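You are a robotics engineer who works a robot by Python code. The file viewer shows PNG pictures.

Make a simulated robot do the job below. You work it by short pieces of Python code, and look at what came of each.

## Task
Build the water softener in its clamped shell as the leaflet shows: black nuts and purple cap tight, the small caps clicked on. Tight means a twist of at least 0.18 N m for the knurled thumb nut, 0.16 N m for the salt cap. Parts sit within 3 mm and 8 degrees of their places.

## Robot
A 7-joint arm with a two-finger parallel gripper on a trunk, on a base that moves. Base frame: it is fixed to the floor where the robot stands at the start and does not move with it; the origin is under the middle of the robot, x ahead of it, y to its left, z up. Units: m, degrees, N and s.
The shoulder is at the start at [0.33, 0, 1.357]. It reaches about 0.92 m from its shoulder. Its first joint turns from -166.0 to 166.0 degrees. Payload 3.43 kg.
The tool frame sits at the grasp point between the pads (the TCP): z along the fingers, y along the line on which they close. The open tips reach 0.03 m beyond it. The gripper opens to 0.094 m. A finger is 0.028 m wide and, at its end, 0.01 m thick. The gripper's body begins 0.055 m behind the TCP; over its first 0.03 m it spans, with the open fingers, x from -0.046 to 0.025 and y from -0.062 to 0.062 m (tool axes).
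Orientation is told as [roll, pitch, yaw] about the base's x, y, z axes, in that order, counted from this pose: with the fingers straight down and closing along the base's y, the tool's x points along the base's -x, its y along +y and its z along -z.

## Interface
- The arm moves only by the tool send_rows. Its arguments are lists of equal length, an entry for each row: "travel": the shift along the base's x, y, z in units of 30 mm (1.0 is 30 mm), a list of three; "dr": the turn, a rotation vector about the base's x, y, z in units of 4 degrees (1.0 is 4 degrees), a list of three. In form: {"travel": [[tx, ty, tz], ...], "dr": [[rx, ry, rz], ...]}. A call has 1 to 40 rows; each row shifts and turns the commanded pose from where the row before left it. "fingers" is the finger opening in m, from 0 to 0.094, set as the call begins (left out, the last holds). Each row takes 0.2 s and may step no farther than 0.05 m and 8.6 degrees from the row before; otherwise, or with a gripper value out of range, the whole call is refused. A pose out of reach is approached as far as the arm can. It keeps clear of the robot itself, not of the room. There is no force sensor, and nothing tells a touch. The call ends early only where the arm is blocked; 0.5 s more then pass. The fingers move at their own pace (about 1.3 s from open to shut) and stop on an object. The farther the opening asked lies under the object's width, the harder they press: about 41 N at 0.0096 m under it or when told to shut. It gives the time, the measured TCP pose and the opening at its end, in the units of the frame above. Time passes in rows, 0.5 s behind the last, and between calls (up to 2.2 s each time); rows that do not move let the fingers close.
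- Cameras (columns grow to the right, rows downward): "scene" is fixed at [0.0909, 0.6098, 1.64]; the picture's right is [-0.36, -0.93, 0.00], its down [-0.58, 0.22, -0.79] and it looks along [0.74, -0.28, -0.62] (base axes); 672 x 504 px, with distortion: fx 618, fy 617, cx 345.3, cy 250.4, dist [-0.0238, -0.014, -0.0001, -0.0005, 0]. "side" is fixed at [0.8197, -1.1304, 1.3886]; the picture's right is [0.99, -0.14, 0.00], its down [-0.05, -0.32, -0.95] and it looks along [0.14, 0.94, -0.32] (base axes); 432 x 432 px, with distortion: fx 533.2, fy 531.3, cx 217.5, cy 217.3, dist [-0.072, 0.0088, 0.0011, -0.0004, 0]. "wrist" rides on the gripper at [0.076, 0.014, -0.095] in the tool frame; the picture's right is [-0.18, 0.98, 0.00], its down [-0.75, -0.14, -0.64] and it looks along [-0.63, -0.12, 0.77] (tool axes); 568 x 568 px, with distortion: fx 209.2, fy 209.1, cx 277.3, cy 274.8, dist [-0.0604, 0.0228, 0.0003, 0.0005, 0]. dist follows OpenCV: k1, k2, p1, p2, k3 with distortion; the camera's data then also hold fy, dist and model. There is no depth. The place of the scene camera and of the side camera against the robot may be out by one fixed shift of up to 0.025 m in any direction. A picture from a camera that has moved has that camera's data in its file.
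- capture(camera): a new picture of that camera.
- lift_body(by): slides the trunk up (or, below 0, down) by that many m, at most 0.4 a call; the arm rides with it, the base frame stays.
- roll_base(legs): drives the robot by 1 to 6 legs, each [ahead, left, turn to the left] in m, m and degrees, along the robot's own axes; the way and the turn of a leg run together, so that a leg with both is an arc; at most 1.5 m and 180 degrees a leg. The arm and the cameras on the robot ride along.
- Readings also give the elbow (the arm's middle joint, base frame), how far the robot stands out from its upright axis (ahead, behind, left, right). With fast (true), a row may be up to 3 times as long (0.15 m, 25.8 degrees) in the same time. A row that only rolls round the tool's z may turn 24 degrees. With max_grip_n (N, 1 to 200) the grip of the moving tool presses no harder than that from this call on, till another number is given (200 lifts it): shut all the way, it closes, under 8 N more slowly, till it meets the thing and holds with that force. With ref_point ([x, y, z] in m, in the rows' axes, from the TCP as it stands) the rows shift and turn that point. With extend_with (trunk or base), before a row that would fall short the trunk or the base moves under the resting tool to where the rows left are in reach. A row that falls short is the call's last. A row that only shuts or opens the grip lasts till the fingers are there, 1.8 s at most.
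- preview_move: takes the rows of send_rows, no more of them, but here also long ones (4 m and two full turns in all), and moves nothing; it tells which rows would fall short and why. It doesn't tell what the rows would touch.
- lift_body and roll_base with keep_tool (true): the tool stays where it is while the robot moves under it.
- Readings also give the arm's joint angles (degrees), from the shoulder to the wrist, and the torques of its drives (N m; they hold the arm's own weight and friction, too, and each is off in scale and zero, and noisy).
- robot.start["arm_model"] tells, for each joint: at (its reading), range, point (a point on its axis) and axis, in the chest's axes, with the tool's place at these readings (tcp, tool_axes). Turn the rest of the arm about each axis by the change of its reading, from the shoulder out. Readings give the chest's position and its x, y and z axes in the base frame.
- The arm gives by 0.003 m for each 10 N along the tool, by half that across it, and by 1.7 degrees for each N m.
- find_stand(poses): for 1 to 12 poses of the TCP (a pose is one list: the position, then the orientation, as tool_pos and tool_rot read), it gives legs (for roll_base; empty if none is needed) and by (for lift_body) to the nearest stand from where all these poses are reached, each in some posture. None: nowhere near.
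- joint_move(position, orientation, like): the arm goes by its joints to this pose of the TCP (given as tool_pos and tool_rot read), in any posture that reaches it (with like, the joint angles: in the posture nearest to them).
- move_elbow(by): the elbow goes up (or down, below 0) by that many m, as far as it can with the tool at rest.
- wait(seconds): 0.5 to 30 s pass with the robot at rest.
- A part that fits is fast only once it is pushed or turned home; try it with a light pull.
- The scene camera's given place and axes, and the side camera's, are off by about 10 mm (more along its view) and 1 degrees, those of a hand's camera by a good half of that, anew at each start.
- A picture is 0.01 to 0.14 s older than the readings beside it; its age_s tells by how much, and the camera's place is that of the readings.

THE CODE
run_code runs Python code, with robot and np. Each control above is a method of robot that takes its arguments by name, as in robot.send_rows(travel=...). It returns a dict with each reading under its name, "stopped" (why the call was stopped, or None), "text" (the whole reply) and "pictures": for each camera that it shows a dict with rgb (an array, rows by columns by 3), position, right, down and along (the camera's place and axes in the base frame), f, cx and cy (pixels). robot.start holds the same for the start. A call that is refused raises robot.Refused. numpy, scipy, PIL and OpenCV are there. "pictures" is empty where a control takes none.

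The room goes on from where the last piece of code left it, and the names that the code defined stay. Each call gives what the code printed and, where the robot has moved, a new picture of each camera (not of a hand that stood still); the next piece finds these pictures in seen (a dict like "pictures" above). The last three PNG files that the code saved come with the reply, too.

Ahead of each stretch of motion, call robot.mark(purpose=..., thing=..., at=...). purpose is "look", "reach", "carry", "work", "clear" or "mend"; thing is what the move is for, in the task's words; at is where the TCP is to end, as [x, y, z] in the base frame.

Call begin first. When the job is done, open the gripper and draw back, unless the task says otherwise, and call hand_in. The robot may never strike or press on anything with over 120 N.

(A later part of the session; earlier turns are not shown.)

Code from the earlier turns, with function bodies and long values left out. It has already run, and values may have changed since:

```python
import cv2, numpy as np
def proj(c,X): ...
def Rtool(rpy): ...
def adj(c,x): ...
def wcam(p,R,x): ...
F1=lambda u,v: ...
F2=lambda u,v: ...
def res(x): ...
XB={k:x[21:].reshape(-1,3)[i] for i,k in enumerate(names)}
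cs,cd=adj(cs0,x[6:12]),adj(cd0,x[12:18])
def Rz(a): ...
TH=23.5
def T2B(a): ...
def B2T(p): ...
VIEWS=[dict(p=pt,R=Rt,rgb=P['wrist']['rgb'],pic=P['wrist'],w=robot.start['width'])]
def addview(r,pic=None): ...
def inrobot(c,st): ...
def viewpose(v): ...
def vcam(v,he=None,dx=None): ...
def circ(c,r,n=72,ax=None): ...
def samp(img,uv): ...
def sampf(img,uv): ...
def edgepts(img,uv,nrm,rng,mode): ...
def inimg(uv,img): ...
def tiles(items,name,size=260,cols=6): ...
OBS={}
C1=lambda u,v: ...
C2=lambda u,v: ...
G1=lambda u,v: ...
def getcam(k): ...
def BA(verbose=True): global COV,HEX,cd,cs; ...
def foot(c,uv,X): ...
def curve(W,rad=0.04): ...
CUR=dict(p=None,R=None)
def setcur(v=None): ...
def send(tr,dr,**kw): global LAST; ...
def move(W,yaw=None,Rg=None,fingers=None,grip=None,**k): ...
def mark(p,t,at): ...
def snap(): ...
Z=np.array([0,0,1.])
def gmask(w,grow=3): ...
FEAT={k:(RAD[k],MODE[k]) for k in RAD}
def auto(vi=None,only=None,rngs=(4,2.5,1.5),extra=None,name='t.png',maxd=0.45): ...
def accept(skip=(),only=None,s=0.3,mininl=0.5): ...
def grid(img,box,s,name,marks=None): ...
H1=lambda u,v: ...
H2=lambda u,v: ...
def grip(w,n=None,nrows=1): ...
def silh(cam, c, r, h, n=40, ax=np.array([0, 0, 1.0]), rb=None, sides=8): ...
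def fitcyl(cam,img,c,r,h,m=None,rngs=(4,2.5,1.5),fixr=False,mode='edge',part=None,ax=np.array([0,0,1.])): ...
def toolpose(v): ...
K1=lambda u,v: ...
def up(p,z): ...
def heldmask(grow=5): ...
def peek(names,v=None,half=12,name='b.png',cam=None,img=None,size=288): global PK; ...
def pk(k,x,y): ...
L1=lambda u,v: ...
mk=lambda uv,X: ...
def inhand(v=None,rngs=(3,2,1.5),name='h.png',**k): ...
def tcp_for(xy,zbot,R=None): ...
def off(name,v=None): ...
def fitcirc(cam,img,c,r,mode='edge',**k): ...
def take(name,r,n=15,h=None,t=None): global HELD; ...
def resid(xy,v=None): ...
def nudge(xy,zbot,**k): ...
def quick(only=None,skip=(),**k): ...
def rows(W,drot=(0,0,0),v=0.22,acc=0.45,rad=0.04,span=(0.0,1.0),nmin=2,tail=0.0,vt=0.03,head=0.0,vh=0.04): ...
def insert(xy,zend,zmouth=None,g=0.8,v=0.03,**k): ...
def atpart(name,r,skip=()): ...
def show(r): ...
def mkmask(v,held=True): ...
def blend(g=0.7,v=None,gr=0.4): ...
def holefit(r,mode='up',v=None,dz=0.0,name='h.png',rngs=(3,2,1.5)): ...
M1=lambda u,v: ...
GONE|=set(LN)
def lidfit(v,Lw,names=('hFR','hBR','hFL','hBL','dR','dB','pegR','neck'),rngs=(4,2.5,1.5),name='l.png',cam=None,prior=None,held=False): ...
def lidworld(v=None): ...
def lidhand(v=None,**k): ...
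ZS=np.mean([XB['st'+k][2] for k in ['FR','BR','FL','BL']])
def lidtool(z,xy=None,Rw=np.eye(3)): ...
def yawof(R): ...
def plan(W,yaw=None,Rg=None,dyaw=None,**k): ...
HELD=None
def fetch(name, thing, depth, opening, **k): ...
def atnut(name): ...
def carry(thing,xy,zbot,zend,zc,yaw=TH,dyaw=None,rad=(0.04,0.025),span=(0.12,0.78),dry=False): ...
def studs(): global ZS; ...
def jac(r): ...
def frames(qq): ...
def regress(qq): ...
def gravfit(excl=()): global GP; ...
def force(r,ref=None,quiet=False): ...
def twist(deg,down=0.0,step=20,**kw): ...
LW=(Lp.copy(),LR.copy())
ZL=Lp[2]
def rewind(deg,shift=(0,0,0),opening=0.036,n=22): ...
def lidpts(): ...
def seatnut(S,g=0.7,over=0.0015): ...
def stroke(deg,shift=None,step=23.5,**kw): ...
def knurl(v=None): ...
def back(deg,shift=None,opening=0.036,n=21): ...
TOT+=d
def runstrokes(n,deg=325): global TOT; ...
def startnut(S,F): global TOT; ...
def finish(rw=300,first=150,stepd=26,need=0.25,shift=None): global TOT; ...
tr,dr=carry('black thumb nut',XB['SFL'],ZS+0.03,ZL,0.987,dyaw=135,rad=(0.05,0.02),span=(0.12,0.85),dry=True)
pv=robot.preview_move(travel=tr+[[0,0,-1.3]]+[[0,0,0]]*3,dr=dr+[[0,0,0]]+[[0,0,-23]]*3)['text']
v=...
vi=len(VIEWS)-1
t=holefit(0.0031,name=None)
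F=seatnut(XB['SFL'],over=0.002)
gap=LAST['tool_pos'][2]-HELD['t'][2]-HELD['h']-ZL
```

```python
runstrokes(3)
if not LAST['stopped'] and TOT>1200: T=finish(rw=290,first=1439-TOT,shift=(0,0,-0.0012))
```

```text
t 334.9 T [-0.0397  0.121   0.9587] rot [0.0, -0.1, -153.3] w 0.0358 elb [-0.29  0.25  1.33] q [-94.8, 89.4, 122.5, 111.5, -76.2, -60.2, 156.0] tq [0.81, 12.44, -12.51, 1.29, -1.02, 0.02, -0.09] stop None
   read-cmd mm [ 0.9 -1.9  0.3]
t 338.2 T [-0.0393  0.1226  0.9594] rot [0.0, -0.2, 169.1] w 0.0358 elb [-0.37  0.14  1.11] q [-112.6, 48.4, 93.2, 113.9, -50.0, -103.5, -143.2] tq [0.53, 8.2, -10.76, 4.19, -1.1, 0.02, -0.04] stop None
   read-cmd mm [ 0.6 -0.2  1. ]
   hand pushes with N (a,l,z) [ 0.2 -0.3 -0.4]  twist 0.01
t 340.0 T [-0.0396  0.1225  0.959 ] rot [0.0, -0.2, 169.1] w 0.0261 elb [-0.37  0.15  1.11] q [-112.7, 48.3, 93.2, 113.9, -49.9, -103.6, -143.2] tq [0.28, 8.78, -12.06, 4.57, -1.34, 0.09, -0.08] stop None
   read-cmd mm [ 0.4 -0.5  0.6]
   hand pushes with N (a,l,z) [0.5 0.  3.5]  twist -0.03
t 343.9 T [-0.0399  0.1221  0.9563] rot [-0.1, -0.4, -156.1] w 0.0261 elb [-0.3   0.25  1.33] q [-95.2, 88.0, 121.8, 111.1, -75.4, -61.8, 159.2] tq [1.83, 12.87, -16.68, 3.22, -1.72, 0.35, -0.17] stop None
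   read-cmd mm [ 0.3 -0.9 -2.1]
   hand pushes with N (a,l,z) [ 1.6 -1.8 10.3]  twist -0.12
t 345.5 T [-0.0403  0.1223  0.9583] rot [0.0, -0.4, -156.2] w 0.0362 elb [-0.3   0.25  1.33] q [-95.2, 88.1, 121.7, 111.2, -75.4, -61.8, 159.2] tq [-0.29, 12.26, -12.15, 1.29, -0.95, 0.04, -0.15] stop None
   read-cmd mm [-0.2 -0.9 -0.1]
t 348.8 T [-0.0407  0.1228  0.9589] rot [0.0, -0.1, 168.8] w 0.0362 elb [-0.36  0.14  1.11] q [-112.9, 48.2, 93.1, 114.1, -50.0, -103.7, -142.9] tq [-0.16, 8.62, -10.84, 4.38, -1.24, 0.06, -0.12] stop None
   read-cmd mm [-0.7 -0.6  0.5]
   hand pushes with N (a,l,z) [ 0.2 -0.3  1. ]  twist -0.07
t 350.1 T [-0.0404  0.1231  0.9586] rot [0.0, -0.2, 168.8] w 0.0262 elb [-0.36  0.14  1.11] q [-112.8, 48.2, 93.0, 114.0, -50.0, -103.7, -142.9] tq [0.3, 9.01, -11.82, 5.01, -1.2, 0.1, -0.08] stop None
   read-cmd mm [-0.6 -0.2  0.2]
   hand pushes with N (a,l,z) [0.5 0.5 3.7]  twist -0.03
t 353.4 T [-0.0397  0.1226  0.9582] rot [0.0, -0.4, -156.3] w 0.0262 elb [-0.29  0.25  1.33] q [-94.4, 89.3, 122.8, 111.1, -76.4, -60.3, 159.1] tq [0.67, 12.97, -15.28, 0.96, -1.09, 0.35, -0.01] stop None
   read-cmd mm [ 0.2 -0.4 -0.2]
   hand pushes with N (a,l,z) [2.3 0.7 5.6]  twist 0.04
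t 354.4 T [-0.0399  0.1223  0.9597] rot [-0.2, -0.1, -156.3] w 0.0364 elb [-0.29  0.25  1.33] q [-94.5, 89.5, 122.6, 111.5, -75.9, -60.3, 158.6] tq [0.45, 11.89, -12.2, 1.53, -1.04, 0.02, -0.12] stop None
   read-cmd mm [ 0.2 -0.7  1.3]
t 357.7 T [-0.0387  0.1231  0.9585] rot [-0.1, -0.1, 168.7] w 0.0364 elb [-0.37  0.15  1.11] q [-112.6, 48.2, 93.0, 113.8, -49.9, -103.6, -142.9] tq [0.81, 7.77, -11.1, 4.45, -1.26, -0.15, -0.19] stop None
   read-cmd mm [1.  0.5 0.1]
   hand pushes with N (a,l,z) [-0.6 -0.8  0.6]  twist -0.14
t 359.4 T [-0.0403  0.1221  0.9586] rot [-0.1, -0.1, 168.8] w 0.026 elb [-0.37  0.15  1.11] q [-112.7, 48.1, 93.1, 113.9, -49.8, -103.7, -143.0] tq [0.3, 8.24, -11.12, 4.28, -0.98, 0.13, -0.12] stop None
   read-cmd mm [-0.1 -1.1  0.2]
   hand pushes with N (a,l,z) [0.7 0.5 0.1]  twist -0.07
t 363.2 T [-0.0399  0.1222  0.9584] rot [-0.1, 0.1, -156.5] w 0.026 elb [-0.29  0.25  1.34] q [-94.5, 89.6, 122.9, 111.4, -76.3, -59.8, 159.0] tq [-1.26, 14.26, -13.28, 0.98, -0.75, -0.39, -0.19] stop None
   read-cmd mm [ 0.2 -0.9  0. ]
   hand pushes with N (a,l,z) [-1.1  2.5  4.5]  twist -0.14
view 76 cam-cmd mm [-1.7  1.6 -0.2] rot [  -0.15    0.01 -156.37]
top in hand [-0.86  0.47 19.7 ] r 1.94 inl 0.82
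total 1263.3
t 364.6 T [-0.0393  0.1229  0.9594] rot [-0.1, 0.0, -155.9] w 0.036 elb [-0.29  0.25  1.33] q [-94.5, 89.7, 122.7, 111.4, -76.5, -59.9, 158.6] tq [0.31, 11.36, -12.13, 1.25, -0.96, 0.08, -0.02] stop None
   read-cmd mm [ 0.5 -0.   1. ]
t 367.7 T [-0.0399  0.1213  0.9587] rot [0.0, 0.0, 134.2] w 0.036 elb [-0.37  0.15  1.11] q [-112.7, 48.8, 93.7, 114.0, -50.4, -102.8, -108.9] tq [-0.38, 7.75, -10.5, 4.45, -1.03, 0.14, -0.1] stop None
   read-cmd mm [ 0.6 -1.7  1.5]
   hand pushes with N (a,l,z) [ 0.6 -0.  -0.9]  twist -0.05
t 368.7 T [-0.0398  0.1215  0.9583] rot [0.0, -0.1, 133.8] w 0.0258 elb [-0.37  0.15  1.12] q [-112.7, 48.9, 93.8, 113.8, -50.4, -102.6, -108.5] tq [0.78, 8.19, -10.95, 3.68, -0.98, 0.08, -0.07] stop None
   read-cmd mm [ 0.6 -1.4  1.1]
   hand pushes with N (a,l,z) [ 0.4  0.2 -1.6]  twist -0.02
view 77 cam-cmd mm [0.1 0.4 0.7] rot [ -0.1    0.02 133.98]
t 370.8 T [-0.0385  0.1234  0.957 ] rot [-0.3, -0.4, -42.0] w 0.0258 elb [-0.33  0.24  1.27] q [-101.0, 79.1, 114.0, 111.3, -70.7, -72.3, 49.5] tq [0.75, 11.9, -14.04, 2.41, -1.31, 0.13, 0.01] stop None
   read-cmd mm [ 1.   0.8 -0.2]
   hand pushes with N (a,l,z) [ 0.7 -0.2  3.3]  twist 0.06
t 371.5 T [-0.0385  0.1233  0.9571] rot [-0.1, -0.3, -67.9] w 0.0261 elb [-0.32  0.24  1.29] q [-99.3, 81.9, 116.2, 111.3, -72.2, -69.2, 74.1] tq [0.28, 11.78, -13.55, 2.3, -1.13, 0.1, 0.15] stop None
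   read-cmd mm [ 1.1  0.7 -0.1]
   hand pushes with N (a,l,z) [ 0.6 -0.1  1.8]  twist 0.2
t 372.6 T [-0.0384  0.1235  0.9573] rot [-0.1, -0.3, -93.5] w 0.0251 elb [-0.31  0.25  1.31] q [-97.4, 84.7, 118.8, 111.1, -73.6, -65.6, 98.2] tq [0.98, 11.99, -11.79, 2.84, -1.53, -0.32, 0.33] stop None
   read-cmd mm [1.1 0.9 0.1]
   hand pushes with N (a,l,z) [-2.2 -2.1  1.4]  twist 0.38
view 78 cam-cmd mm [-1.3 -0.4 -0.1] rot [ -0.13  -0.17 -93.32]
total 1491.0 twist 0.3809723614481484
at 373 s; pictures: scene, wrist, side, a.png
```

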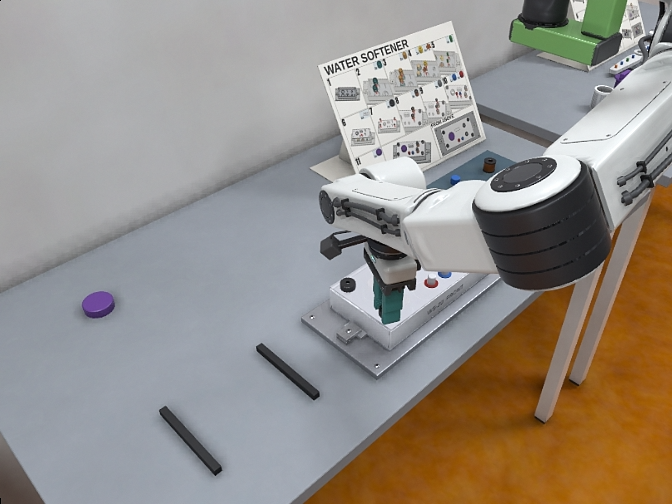

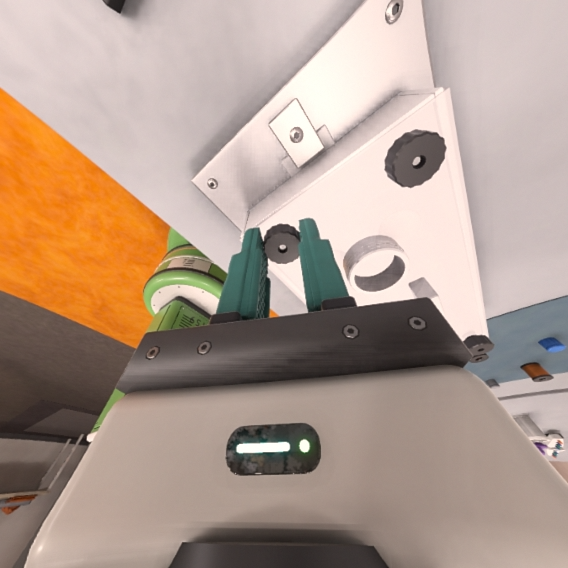

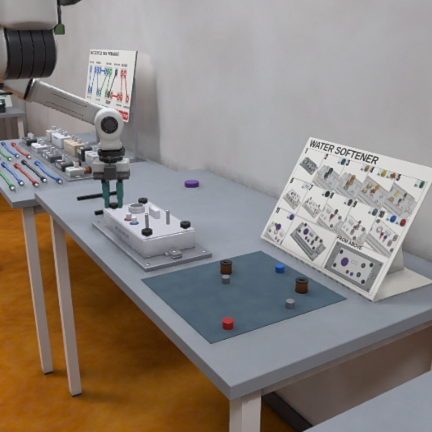

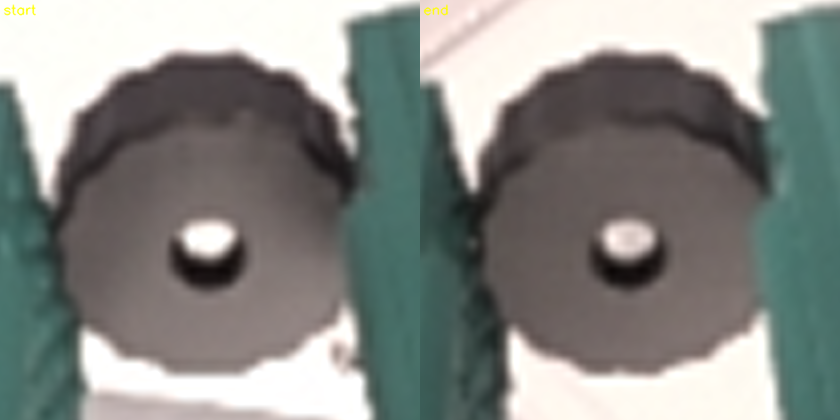

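```python
print(CUR, HELD)
for k in XB: print(k, np.round(B2T(XB[k]),4))
```

```text
{'p': array([0.7284, 0.295 , 0.9572]), 'R': array([[ 0.0667,  0.9978, -0.    ],
       [ 0.9978, -0.0667,  0.    ],
       [-0.    ,  0.    , -1.    ]])} {'t': array([-0.001 ,  0.0006,  0.0197]), 'r': 0.0137, 'h': np.float64(0.016308222847978282)}
matA [ 0.2173 -0.2208  0.8598]
matB [ 0.2158 -0.5299  0.8599]
matC [-0.1126 -0.5284  0.8598]
matD [-0.1124 -0.2185  0.8598]
teal1 [ 0.1506 -0.2961  0.8892]
teal2 [-0.0137 -0.2935  0.8891]
amb1 [-0.0243 -0.396   0.8962]
amb2 [ 0.0195 -0.4834  0.8963]
yel [ 0.1496 -0.3887  0.887 ]
imp [ 0.0684 -0.3882  0.8929]
gr1 [-0.0657 -0.3453  0.8896]
gr2 [ 0.1578 -0.4981  0.8895]
coil1 [ 0.0711 -0.2871  0.8866]
coil2 [ 0.1572 -0.4519  0.8865]
nut1 [-0.0655 -0.2839  0.8761]
nut2 [-0.0529 -0.4578  0.876 ]
nut3 [ 0.0901 -0.4522  0.8759]
nut4 [ 0.0942 -0.336   0.8761]
grey1 [ 0.0414 -0.3332  0.8754]
grey2 [ 0.0904 -0.4969  0.8752]
red [-0.058  -0.4979  0.8758]
blue [ 0.1781 -0.3496  0.8758]
shFL [-0.0642  0.1395  0.9174]
shFR [-0.065  -0.1382  0.9174]
shBR [ 0.0719 -0.1389  0.9175]
shBL [0.0728 0.14   0.9175]
stFL [-0.0399  0.1231  0.9337]
stFR [-0.0488 -0.121   0.9338]
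stBL [0.0482 0.1226 0.9335]
stBR [ 0.0549 -0.1214  0.9334]
pin [0.0368 0.001  0.9135]
plFR [-0.0861 -0.188   0.8699]
plFL [-0.0844  0.1894  0.8698]
ringB [0.0325 0.0706 0.8892]
post1 [0.0533 0.2982 0.9136]
post2 [-0.0045  0.299   0.9136]
lidFL [-0.0445  0.511   0.8759]
lidBL [0.0962 0.5103 0.8759]
neck [0.0257 0.4343 0.8939]
purple [0.3687 0.42   0.8759]
ipin [-0.0248  0.001   0.9025]
ringF [-0.0252  0.0708  0.889 ]
ringI [-0.0245  0.0009  0.8875]
scBL [0.0803 0.1764 0.8721]
scBR [ 0.0787 -0.1753  0.8722]
scFL [-0.072   0.1774  0.8722]
scFR [-0.0734 -0.1747  0.8722]
sockB [ 0.032  -0.0713  0.8904]
sockF [-0.0258 -0.071   0.8903]
clL [0.0046 0.1639 0.8851]
bossBL [0.0478 0.1224 0.9172]
bossBR [ 0.0544 -0.1212  0.9172]
bossFL [-0.0399  0.1228  0.9171]
bossFR [-0.0489 -0.1208  0.9171]
clR [ 0.0029 -0.162   0.8851]
hFL [-0.018   0.4925  0.8758]
hBL [0.0699 0.4921 0.8758]
hBR [0.0764 0.2482 0.8758]
hFR [-0.0272  0.249   0.8759]
lidBR [0.0938 0.2304 0.876 ]
lidFR [-0.0452  0.2306  0.8758]
basB [0.0333 0.0703 0.9042]
basF [-0.0243  0.0707  0.9042]
iseat [-0.0237  0.0003  0.9009]
hdA [0.0539 0.3895 0.8996]
hdB [0.0539 0.3473 0.8996]
hdC [0.0413 0.3469 0.8996]
hdD [0.0413 0.3891 0.8996]
pegR [-0.0186  0.3826  0.8924]
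pegB [-0.0188  0.3466  0.8923]
handle [0.0484 0.3674 0.8979]
dR [-0.0184  0.3826  0.8759]
dB [-0.0186  0.3463  0.8759]
_FR [-0.0471 -0.1216  0.9307]
_BR [ 0.0566 -0.122   0.9306]
_FL [-0.0388  0.1222  0.9301]
_BL [0.0492 0.1221 0.9301]
SFR [-0.0488 -0.1209  0.9336]
SBR [ 0.0546 -0.1213  0.9336]
SFL [-0.0399  0.1229  0.9336]
SBL [0.0479 0.1225 0.9336]
hFR_ [-0.049  -0.1217  0.9203]
hBR_ [ 0.0547 -0.1229  0.9204]
hFL_ [-0.0389  0.122   0.9202]
hBL_ [0.0491 0.1212 0.9204]
dR_ [-0.0397  0.012   0.9203]
dB_ [-0.04   -0.0244  0.9204]
pegR_ [-0.0399  0.012   0.9368]
pegB_ [-0.0402 -0.0241  0.9367]
neck_ [0.0047 0.0637 0.9384]
post1_ [ 0.0318 -0.0729  0.9581]
post2_ [-0.0261 -0.0719  0.958 ]
hdA_ [0.0327 0.0187 0.9441]
hdB_ [ 0.0325 -0.0236  0.9441]
hdC_ [ 0.02   -0.024   0.9441]
hdD_ [0.0201 0.0183 0.9441]
lidFR_ [-0.0671 -0.1399  0.9202]
lidBR_ [ 0.072  -0.1408  0.9207]
lidFL_ [-0.0654  0.1406  0.9202]
lidBL_ [0.0755 0.1393 0.9205]
handle_ [ 0.0261 -0.0029  0.9442]
at 373 s; pictures: none, as the robot has not moved
```

```python
import os
print(os.getcwd(), sorted(os.listdir('.'))[:80])
from PIL import Image
s=robot.capture(camera='scene'); print(s.keys())
Image.fromarray(s['pictures']['scene']['rgb']).resize((1344,1008),Image.LANCZOS).save('a.png')
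s=robot.capture(camera='side')
Image.fromarray(s['pictures']['side']['rgb']).resize((1080,1080),Image.LANCZOS).save('b.png')
```

```text
/workdir/runs/start0 ['.link', '.mark', '.new', '.shown', 'a.png', 'b.png', 'c.png', 'h.png', 'l.png', 'now.json', 'pics', 'printed.txt', 't.png', 't1.png', 'tscene.png']
dict_keys(['stopped', 'text', 'taken', 'pictures'])
at 373 s; pictures: a.png, b.png
```

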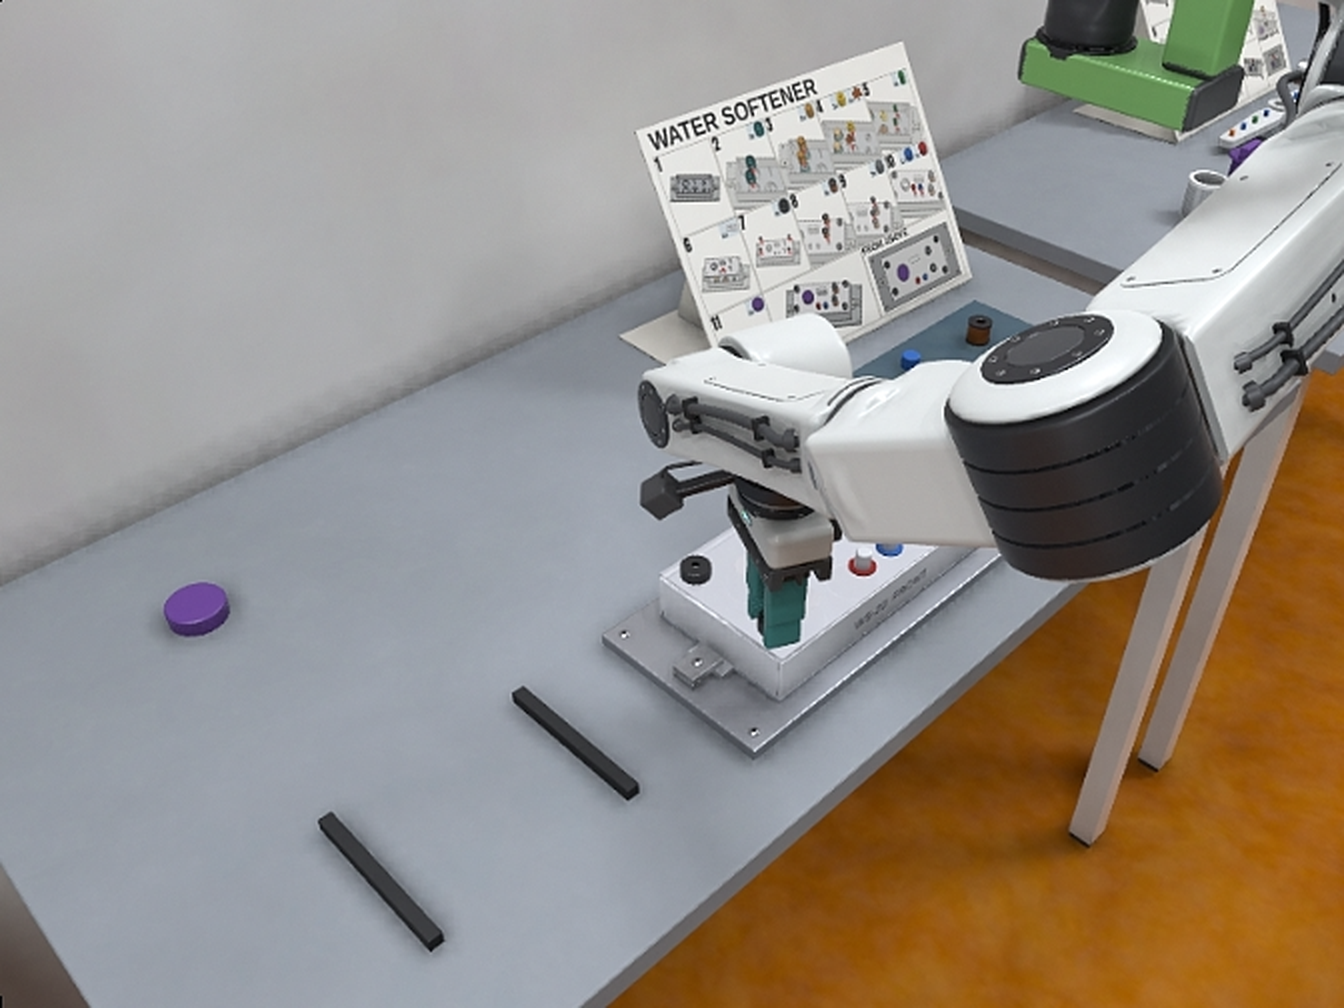

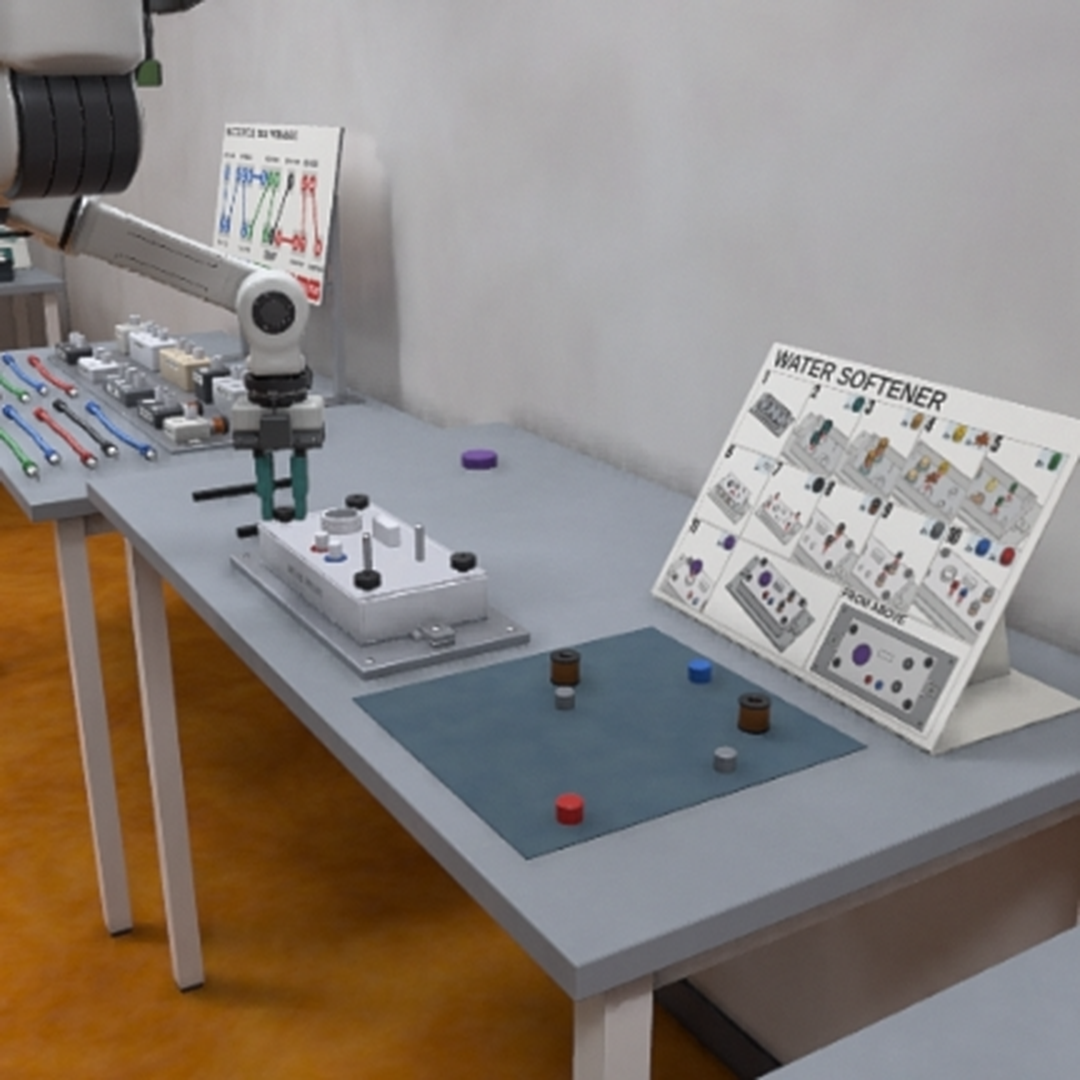

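```python
v=fetch('coil1','brown coil',0.012,0.040,rel=0.040,relthing='black thumb nut',zc=1.018,yaw=TH,span=(0.12,0.78))
print(LAST['joint angles'])
atpart('coil1',0.0138)
```

```text
t 373.4 T [-0.04    0.1209  0.9571] rot [-0.1, -0.2, -94.1] w 0.0403 elb [-0.31  0.25  1.31] q [-97.4, 84.7, 118.9, 111.2, -73.6, -65.6, 98.6] tq [0.55, 11.75, -12.62, 1.48, -0.91, 0.03, 0.07] stop None
   read-cmd mm [ 0.7 -2.1 -0.1]
t 379.1 T [ 0.0724 -0.2872  0.9052] rot [0.1, -0.1, 23.7] w 0.0403 elb [-0.05  0.02  1.12] q [-38.3, 50.2, 94.6, 100.0, -50.0, -92.8, -62.6] tq [0.89, 9.24, -11.91, 4.75, -1.15, 0.03, -0.04] stop None
   read-cmd mm [1.3 0.5 0.6]
view 79 cam-cmd mm [ 0.4 -0.6  0.4] rot [ 0.02 -0.03 23.83]
[-38.3, 50.2, 94.6, 100.0, -50.0, -92.8, -62.6]
coil1 r13.9 d[-0.2 -0.6] i0.90; grey1 r8.8 d[-0.3 -0.2] i0.79; grey2 r9.0 d[-0.2 -0.1] i0.88; 
true-cmd T mm [ 0.23 -0.18  0.51] dx [-0.2  0.5  0.1 -0.2 -0.1 -0.2]
map in tool [ 0.27  0.1  18.49]
outline in tool [ 0.04  0.01 18.49] r 13.78 inl 0.88
at 379 s; pictures: scene, wrist, side, t.png, h.png
```

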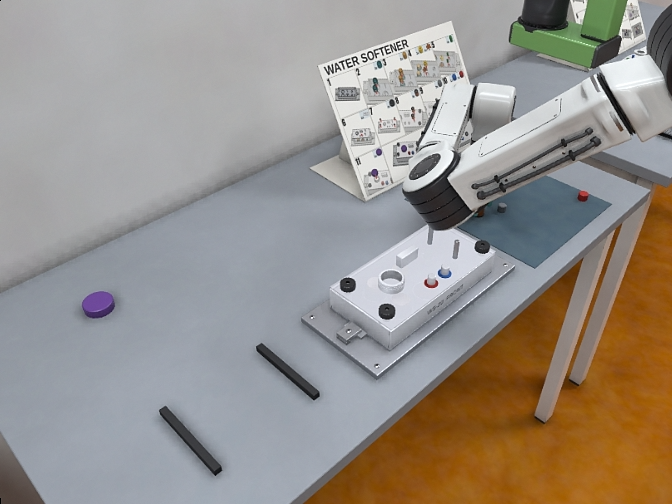

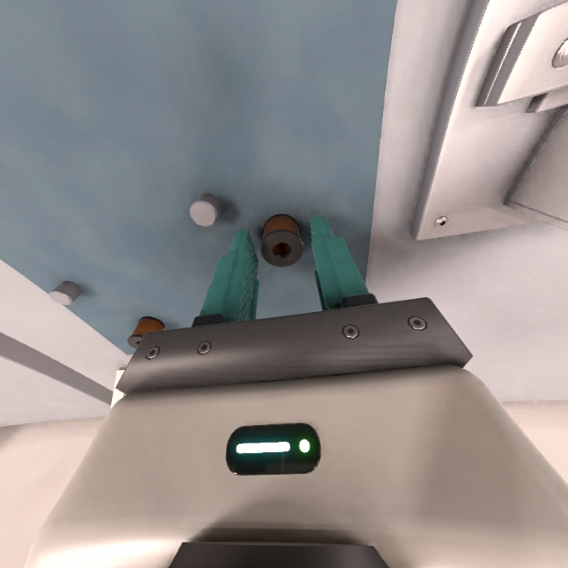

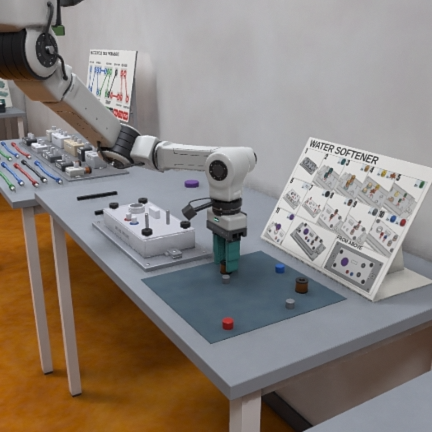

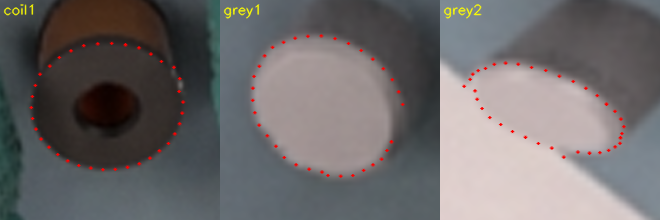

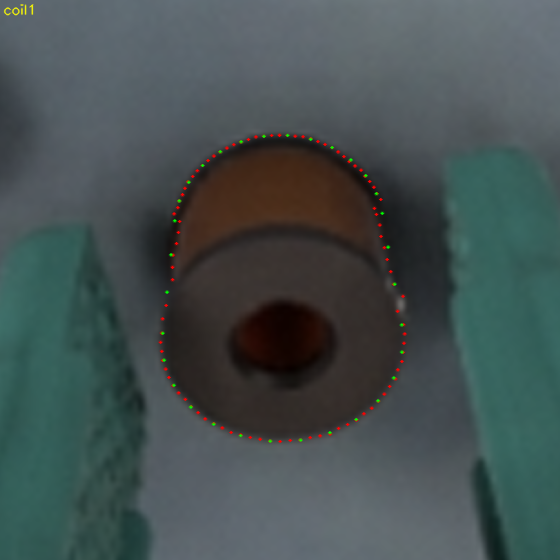

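```python
take('coil1',0.0138,n=15,t=[0.0001,0.0,0.0185]); HELD['t'][1]=0.0003
v=snap(); inhand(name='a.png')
carry('brown coil',XB['post1_'],0.9625,0.9203,0.982)
v=snap(); print(LAST['joint angles'])
L1=lidfit(v,LW,names=('dR','dB','pegR','pegB','neck'),held=True,prior=np.array([.003]*3+[.005]*3))
inhand()
```

```text
t 380.9 T [ 0.0719 -0.2875  0.9053] rot [0.0, 0.0, 23.7] w 0.0268 elb [-0.05  0.02  1.12] q [-38.4, 50.1, 94.6, 100.0, -50.0, -92.9, -62.6] tq [0.62, 9.44, -11.6, 3.93, -0.95, 0.02, -0.1] stop None
   read-cmd mm [ 0.9 -0.   0.7]
{'t': array([ 0.0001, -0.0001,  0.0185]), 'r': 0.0138, 'h': np.float64(0.026771271361194282)}
view 80 cam-cmd mm [-0.3 -1.5  0.5] rot [-0.02  0.08 23.72]
in hand [-0.56  0.44 18.5 ] r 13.70 inl 0.98
t 384.4 T [ 0.0315 -0.0726  1.008 ] rot [0.0, 0.0, 23.7] w 0.0268 elb [-0.16  0.2   1.21] q [-73.9, 67.9, 100.5, 120.7, -65.9, -92.7, -48.6] tq [0.88, 10.26, -12.55, 2.91, -1.08, 0.0, -0.14] stop None
   read-cmd mm [-0.6  0.4  0.2]
view 81 cam-cmd mm [ 0.3 -1.3 -0.2] rot [ 0.05  0.09 23.86]
[-73.9, 67.9, 100.5, 120.7, -65.9, -92.7, -48.6]
lid from ['dR', 'dB', 'pegR', 'pegB', 'neck'] rms px 0.14 shift [-0.9  0.5 -0.1] turn [0.84 0.41 0.1 ]
in hand [-0.61  0.5  18.5 ] r 13.59 inl 0.98
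at 384 s; pictures: scene, wrist, side, a.png, l.png, h.png
```

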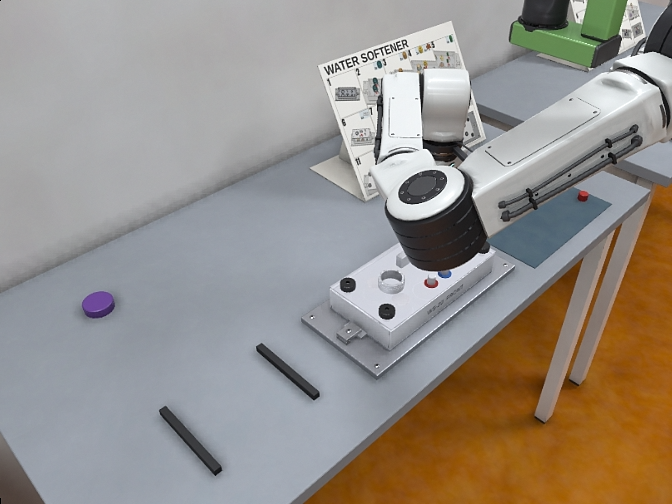

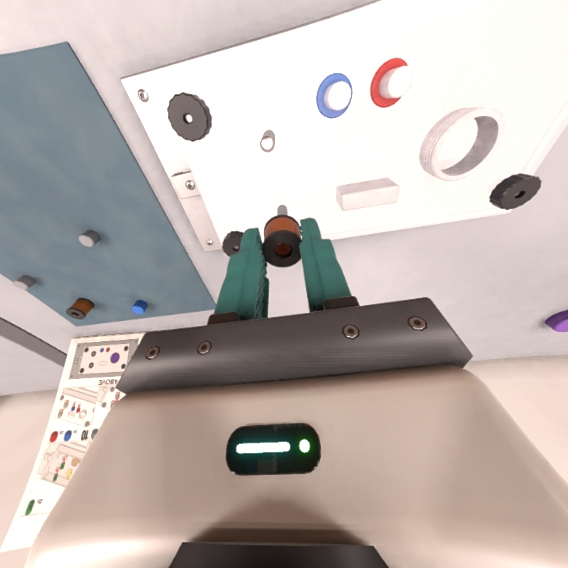

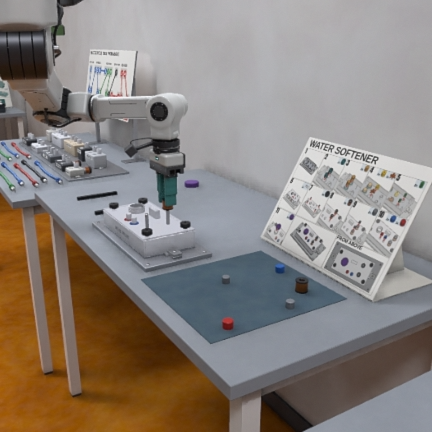

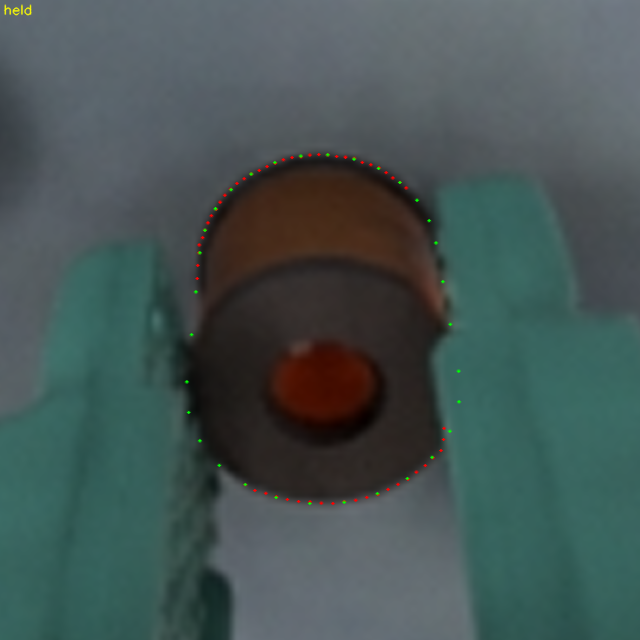

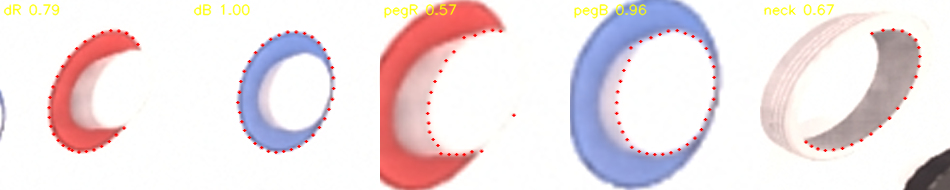

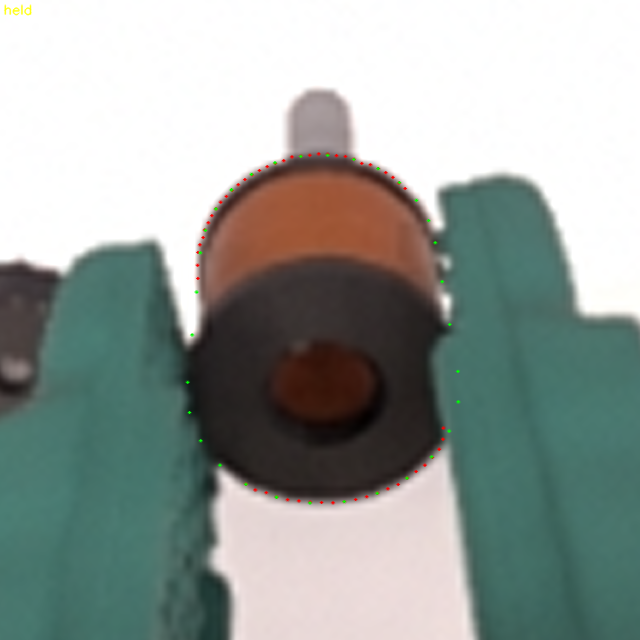

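```python
HELD['t']=np.array([-0.0006,0.0005,0.0185])
v=VIEWS[-1]; c=vcam(v); p,R=toolpose(v)
it=[]
for k in ['post1_','post2_']:
    X=XB[k]; it.append((k,v['rgb'],proj(c,X-Z*0.025)[0],16,[proj(c,circ(up(X,0.9203),0.0045,24)),proj(c,circ(X,0.0045,24))]))
    it.append((k,v['rgb'],proj(c,X-Z*0.025)[0],16,[]))
tiles(it,'a.png',size=480,cols=2)
peek(['scFR','scBR','clR','plFR','SFR','hdA_','hdB_','hdC_','hdD_','matA'],half=12)
off('post1_')
```

```text
part bottom - post1_ mm [ 0.33 -1.07  4.23]
at 384 s; pictures: a.png, b.png
```

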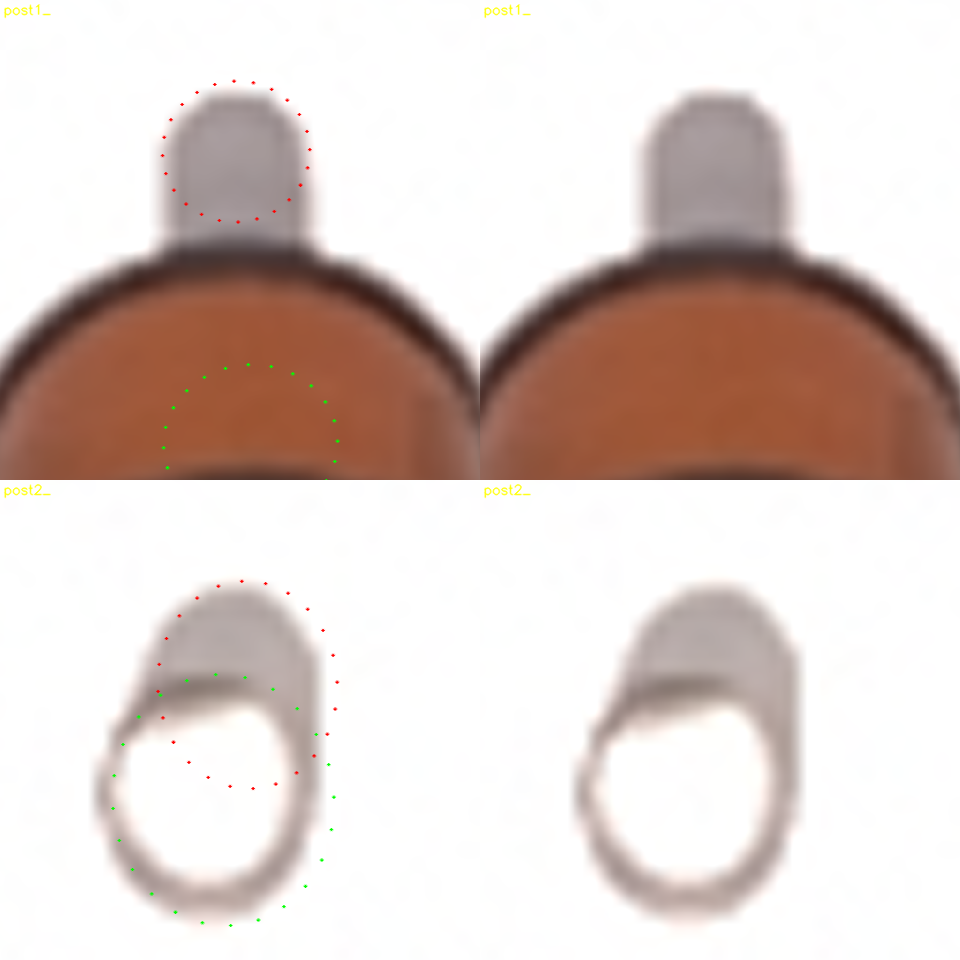

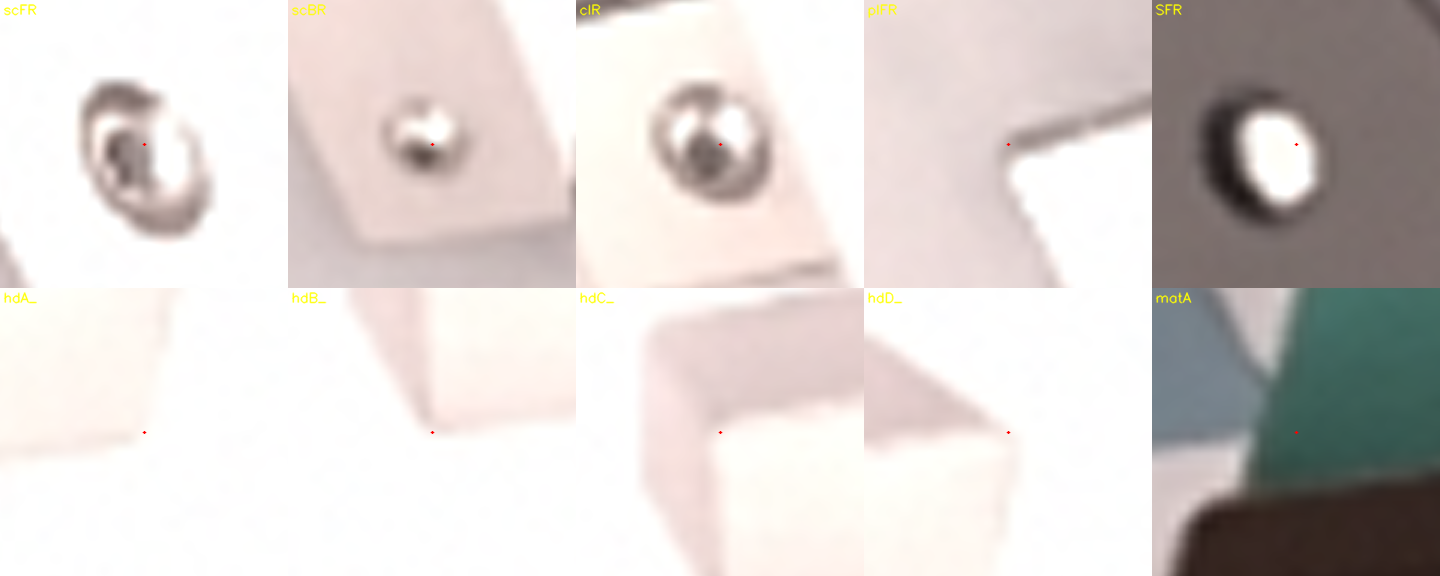

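```python
def postfit(k,v=None,part=None,name=None,r=0.0044,h=0.0377):
    v=v or VIEWS[-1]; c=vcam(v); m=gmask(v['w'],3)|heldmask(5)
    f=fitcyl(c,v['rgb'],XB[k],r,h,m,rngs=(2.5,1.5,1.2),part=part)
    print(k,'seen - map mm',np.round((f['c']-XB[k])@Rz(TH)*1000,2),'r %.2f inl %.2f n %d'%(f['r']*1000,f['inl'],len(f['e'])))
    return f
f1=postfit('post1_'); f2=postfit('post2_')
def lower(xy,zend,zmouth,g=0.75,zchk=None,v=0.04,fmax=6):
    blend(g); b=CUR['p']+CUR['R']@(HELD['t']+Z*HELD['h'])
    F0,_=force(LAST)
    zchk=zmouth-0.005 if zchk is None else zchk
    r=move([tcp_for(xy,b[2]-0.4*(b[2]-zmouth)),tcp_for(xy,zchk)],v=0.02,acc=0.04,rad=0.001,tail=0.001); F,_=force(r)
    if r['stopped'] or F[2]-F0[2]<-fmax: print('LOAD at mouth'); return False
    if zend<zchk-1e-5:
        r=move([tcp_for(xy,zend)],v=v,acc=0.12,tail=0.002,vt=0.012); force(r)
    return True
tg=up(f1['c'],0.958)
print(np.round((tg-XB['post1_'])@Rz(TH)*1000,2))
if np.linalg.norm((tg-XB['post1_'])[:2])<0.001:
    ok=lower(tg,0.9203,0.958)
    v=snap(); inhand(); off('post1_')
```

```text
post1_ seen - map mm [ 0.5  -0.14  0.  ] r 4.31 inl 1.00 n 42
post2_ seen - map mm [-0.12 -0.69  0.  ] r 4.29 inl 1.00 n 96
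[ 0.5  -0.14 -0.05]
   hand pushes with N (a,l,z) [0.4 0.2 0.7]  twist -0.09
t 385.7 T [ 0.0319 -0.0735  0.9999] rot [0.1, 0.0, 23.7] w 0.0268 elb [-0.17  0.19  1.21] q [-73.9, 67.8, 101.8, 120.1, -65.1, -91.5, -48.5] tq [1.09, 9.69, -12.42, 3.54, -1.46, 0.03, -0.1] stop None
   read-cmd mm [0.1 0.1 1.6]
   hand pushes with N (a,l,z) [-0.7 -1.   1.4]  twist -0.05
t 387.3 T [ 0.0314 -0.0723  0.9667] rot [0.0, 0.0, 23.3] w 0.0264 elb [-0.17  0.19  1.19] q [-74.5, 65.6, 105.1, 117.5, -61.6, -89.0, -46.5] tq [0.98, 8.87, -12.66, 3.15, -0.84, 0.63, -0.01] stop None
   read-cmd mm [-0.8  1.   1.1]
   hand pushes with N (a,l,z) [ 2.9 -1.7 -1.4]  twist 0.04
view 82 cam-cmd mm [-0.1 -0.3  1.5] rot [ 0.11  0.1  23.29]
in hand [-0.04  0.87 18.5 ] r 13.73 inl 1.00
part bottom - post1_ mm [  0.25  -0.31 -36.28]
at 387 s; pictures: scene, wrist, side, h.png
```

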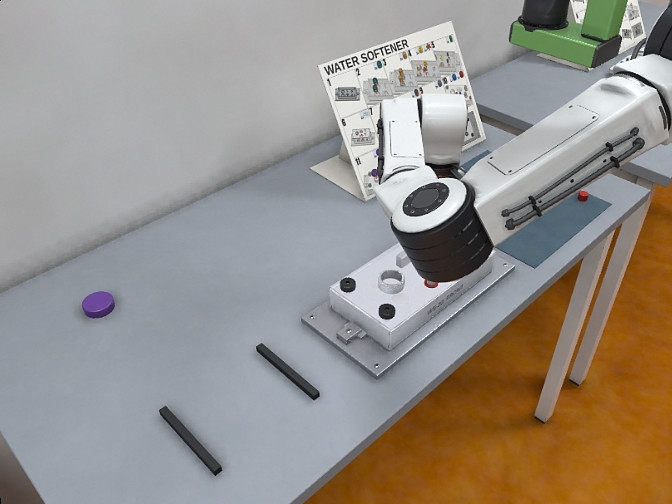

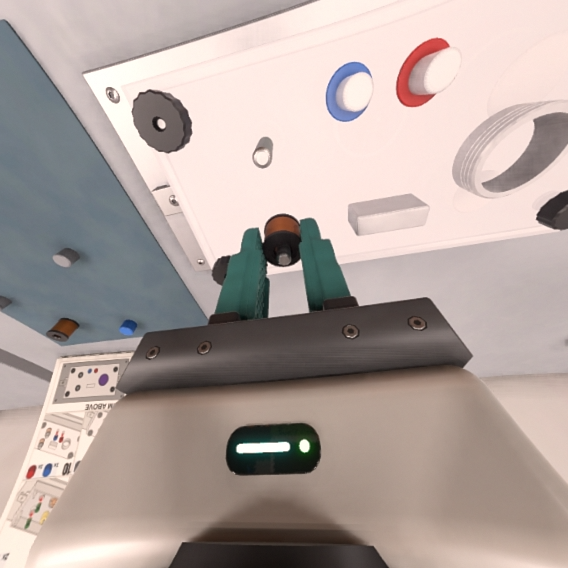

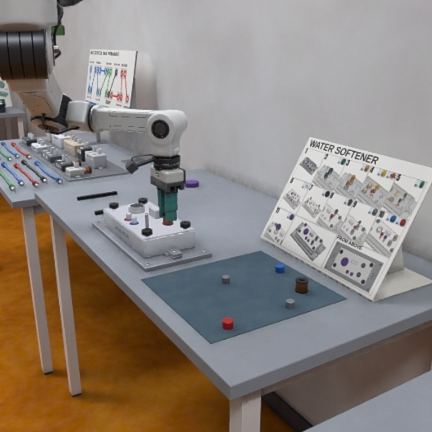

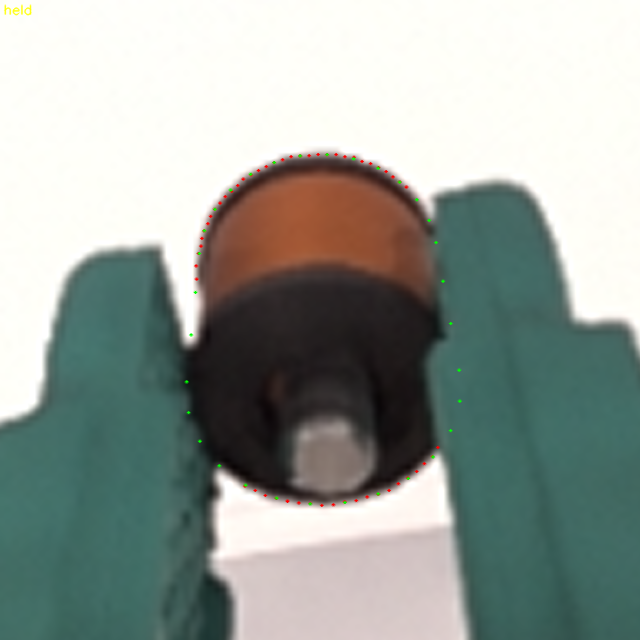

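```python
v=VIEWS[-1]; c=vcam(v); p,R=toolpose(v)
L2=lidfit(v,LW,names=('dR','dB','pegR','pegB','neck'),held=True,prior=np.array([.003]*3+[.002]*3))
f2=postfit('post2_')
peek(['scFR','scBR','clR','plFR','SFR','hdA_','hdB_','hdC_','hdD_','post1_'],half=12)
cs_=robot.capture(camera='side')['pictures']['side']
u=proj(cd,XB['post1_']-Z*0.025)[0]
tiles([('side',cs_['rgb'],u,22,[]),('side',cs_['rgb'],u,22,[proj(cd,circ(up(XB['post1_'],0.9203),0.0138,30))])],'a.png',size=520)
```

```text
lid from ['dR', 'dB', 'pegR', 'pegB'] rms px 0.44 shift [-0.96  1.31 -0.71] turn [ 0.19  0.31 -0.01]
post2_ seen - map mm [-0.34 -0.28  0.  ] r 4.38 inl 1.00 n 95
at 387 s; pictures: l.png, b.png, a.png
```

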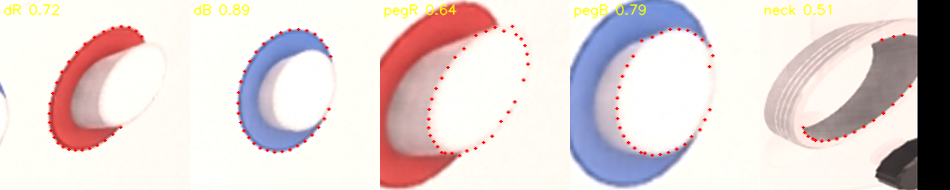

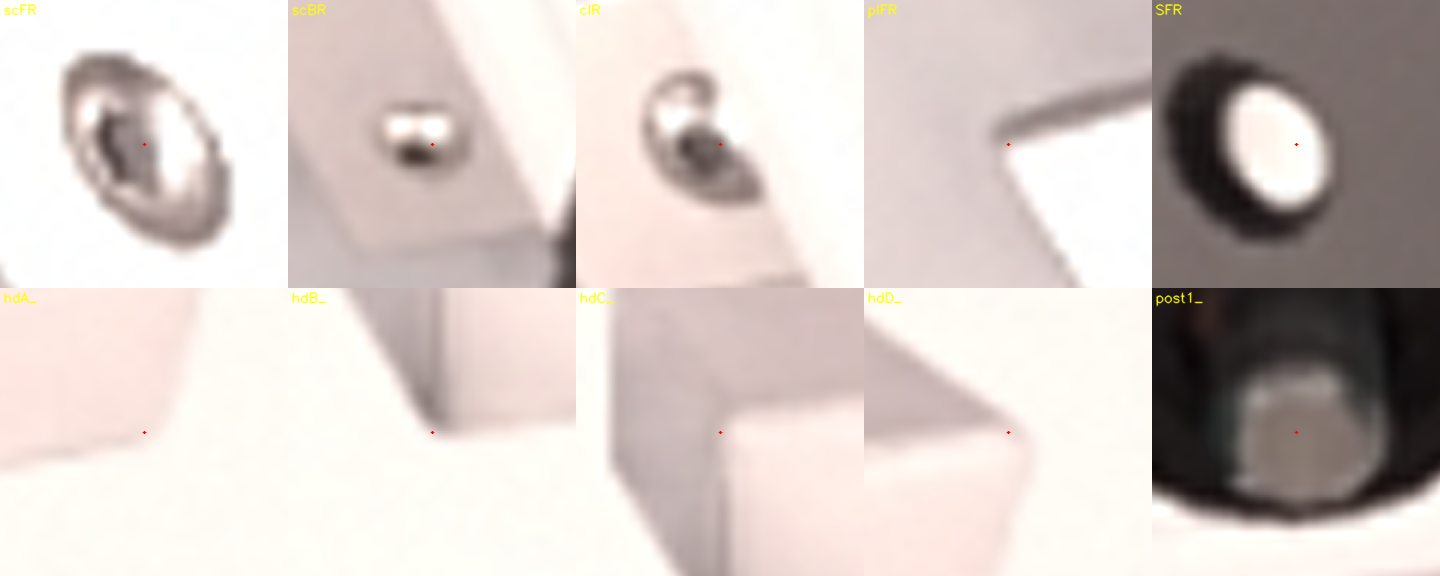

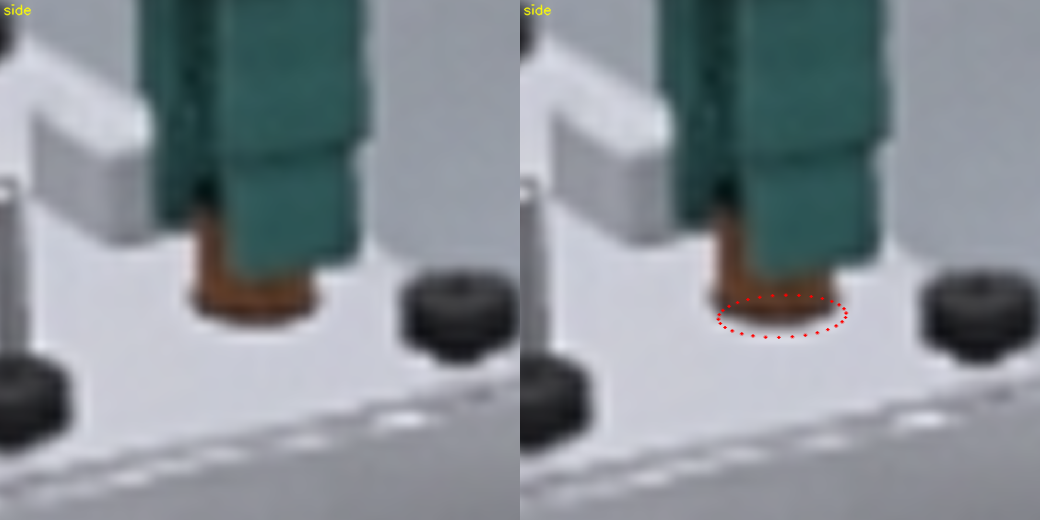

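```python
GONE|={'amb1','yel'}
MATF=['grey1','grey2','coil2','blue','red']
FEAT['grey1']=(0.0088,'edge'); FEAT['grey2']=(0.0088,'edge'); FEAT['coil2']=(0.0138,'edge'); FEAT['blue']=(0.0103,'edge'); FEAT['red']=(0.0103,'edge')
v=fetch('coil2','brown coil',0.012,0.040,rel=0.040,relthing='brown coil',zc=1.015,yaw=TH)
print(LAST['joint angles'])
atpart('coil2',0.0138)
```

```text
t 388.1 T [ 0.0319 -0.0744  0.9667] rot [-0.2, -0.1, 23.6] w 0.0403 elb [-0.17  0.19  1.2 ] q [-74.7, 65.4, 105.1, 117.4, -61.5, -88.7, -46.5] tq [0.81, 9.63, -12.01, 2.66, -1.12, 0.01, -0.05] stop None
   read-cmd mm [ 0.5 -0.7  1.1]
t 392.6 T [ 0.1563 -0.4515  0.9051] rot [-0.2, -0.1, 23.6] w 0.0403 elb [ 0.03 -0.15  1.17] q [-1.6, 59.2, 82.1, 62.1, -59.2, -82.1, -60.6] tq [0.6, 14.72, -11.78, 3.06, -1.08, -0.06, -0.05] stop None
   read-cmd mm [-1.   0.   0.5]
view 83 cam-cmd mm [ 0.8  1.2 -0.8] rot [-0.08 -0.05 23.57]
[-1.6, 59.2, 82.1, 62.1, -59.2, -82.1, -60.6]
coil2 r14.0 d[1.2 0.2] i0.81; grey2 r8.9 d[0.8 0.6] i0.99; blue r10.5 d[ 1.1 -0.2] i0.99; 
true-cmd T mm [ 0.46  0.47 -0.68] dx [-0.6 -0.6  0.1 -0.5  0.3  0.8]
map in tool [ 0.08 -0.6  17.29]
outline in tool [-0.24 -0.76 17.29] r 13.73 inl 0.87
at 393 s; pictures: scene, wrist, side, t.png, h.png
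```

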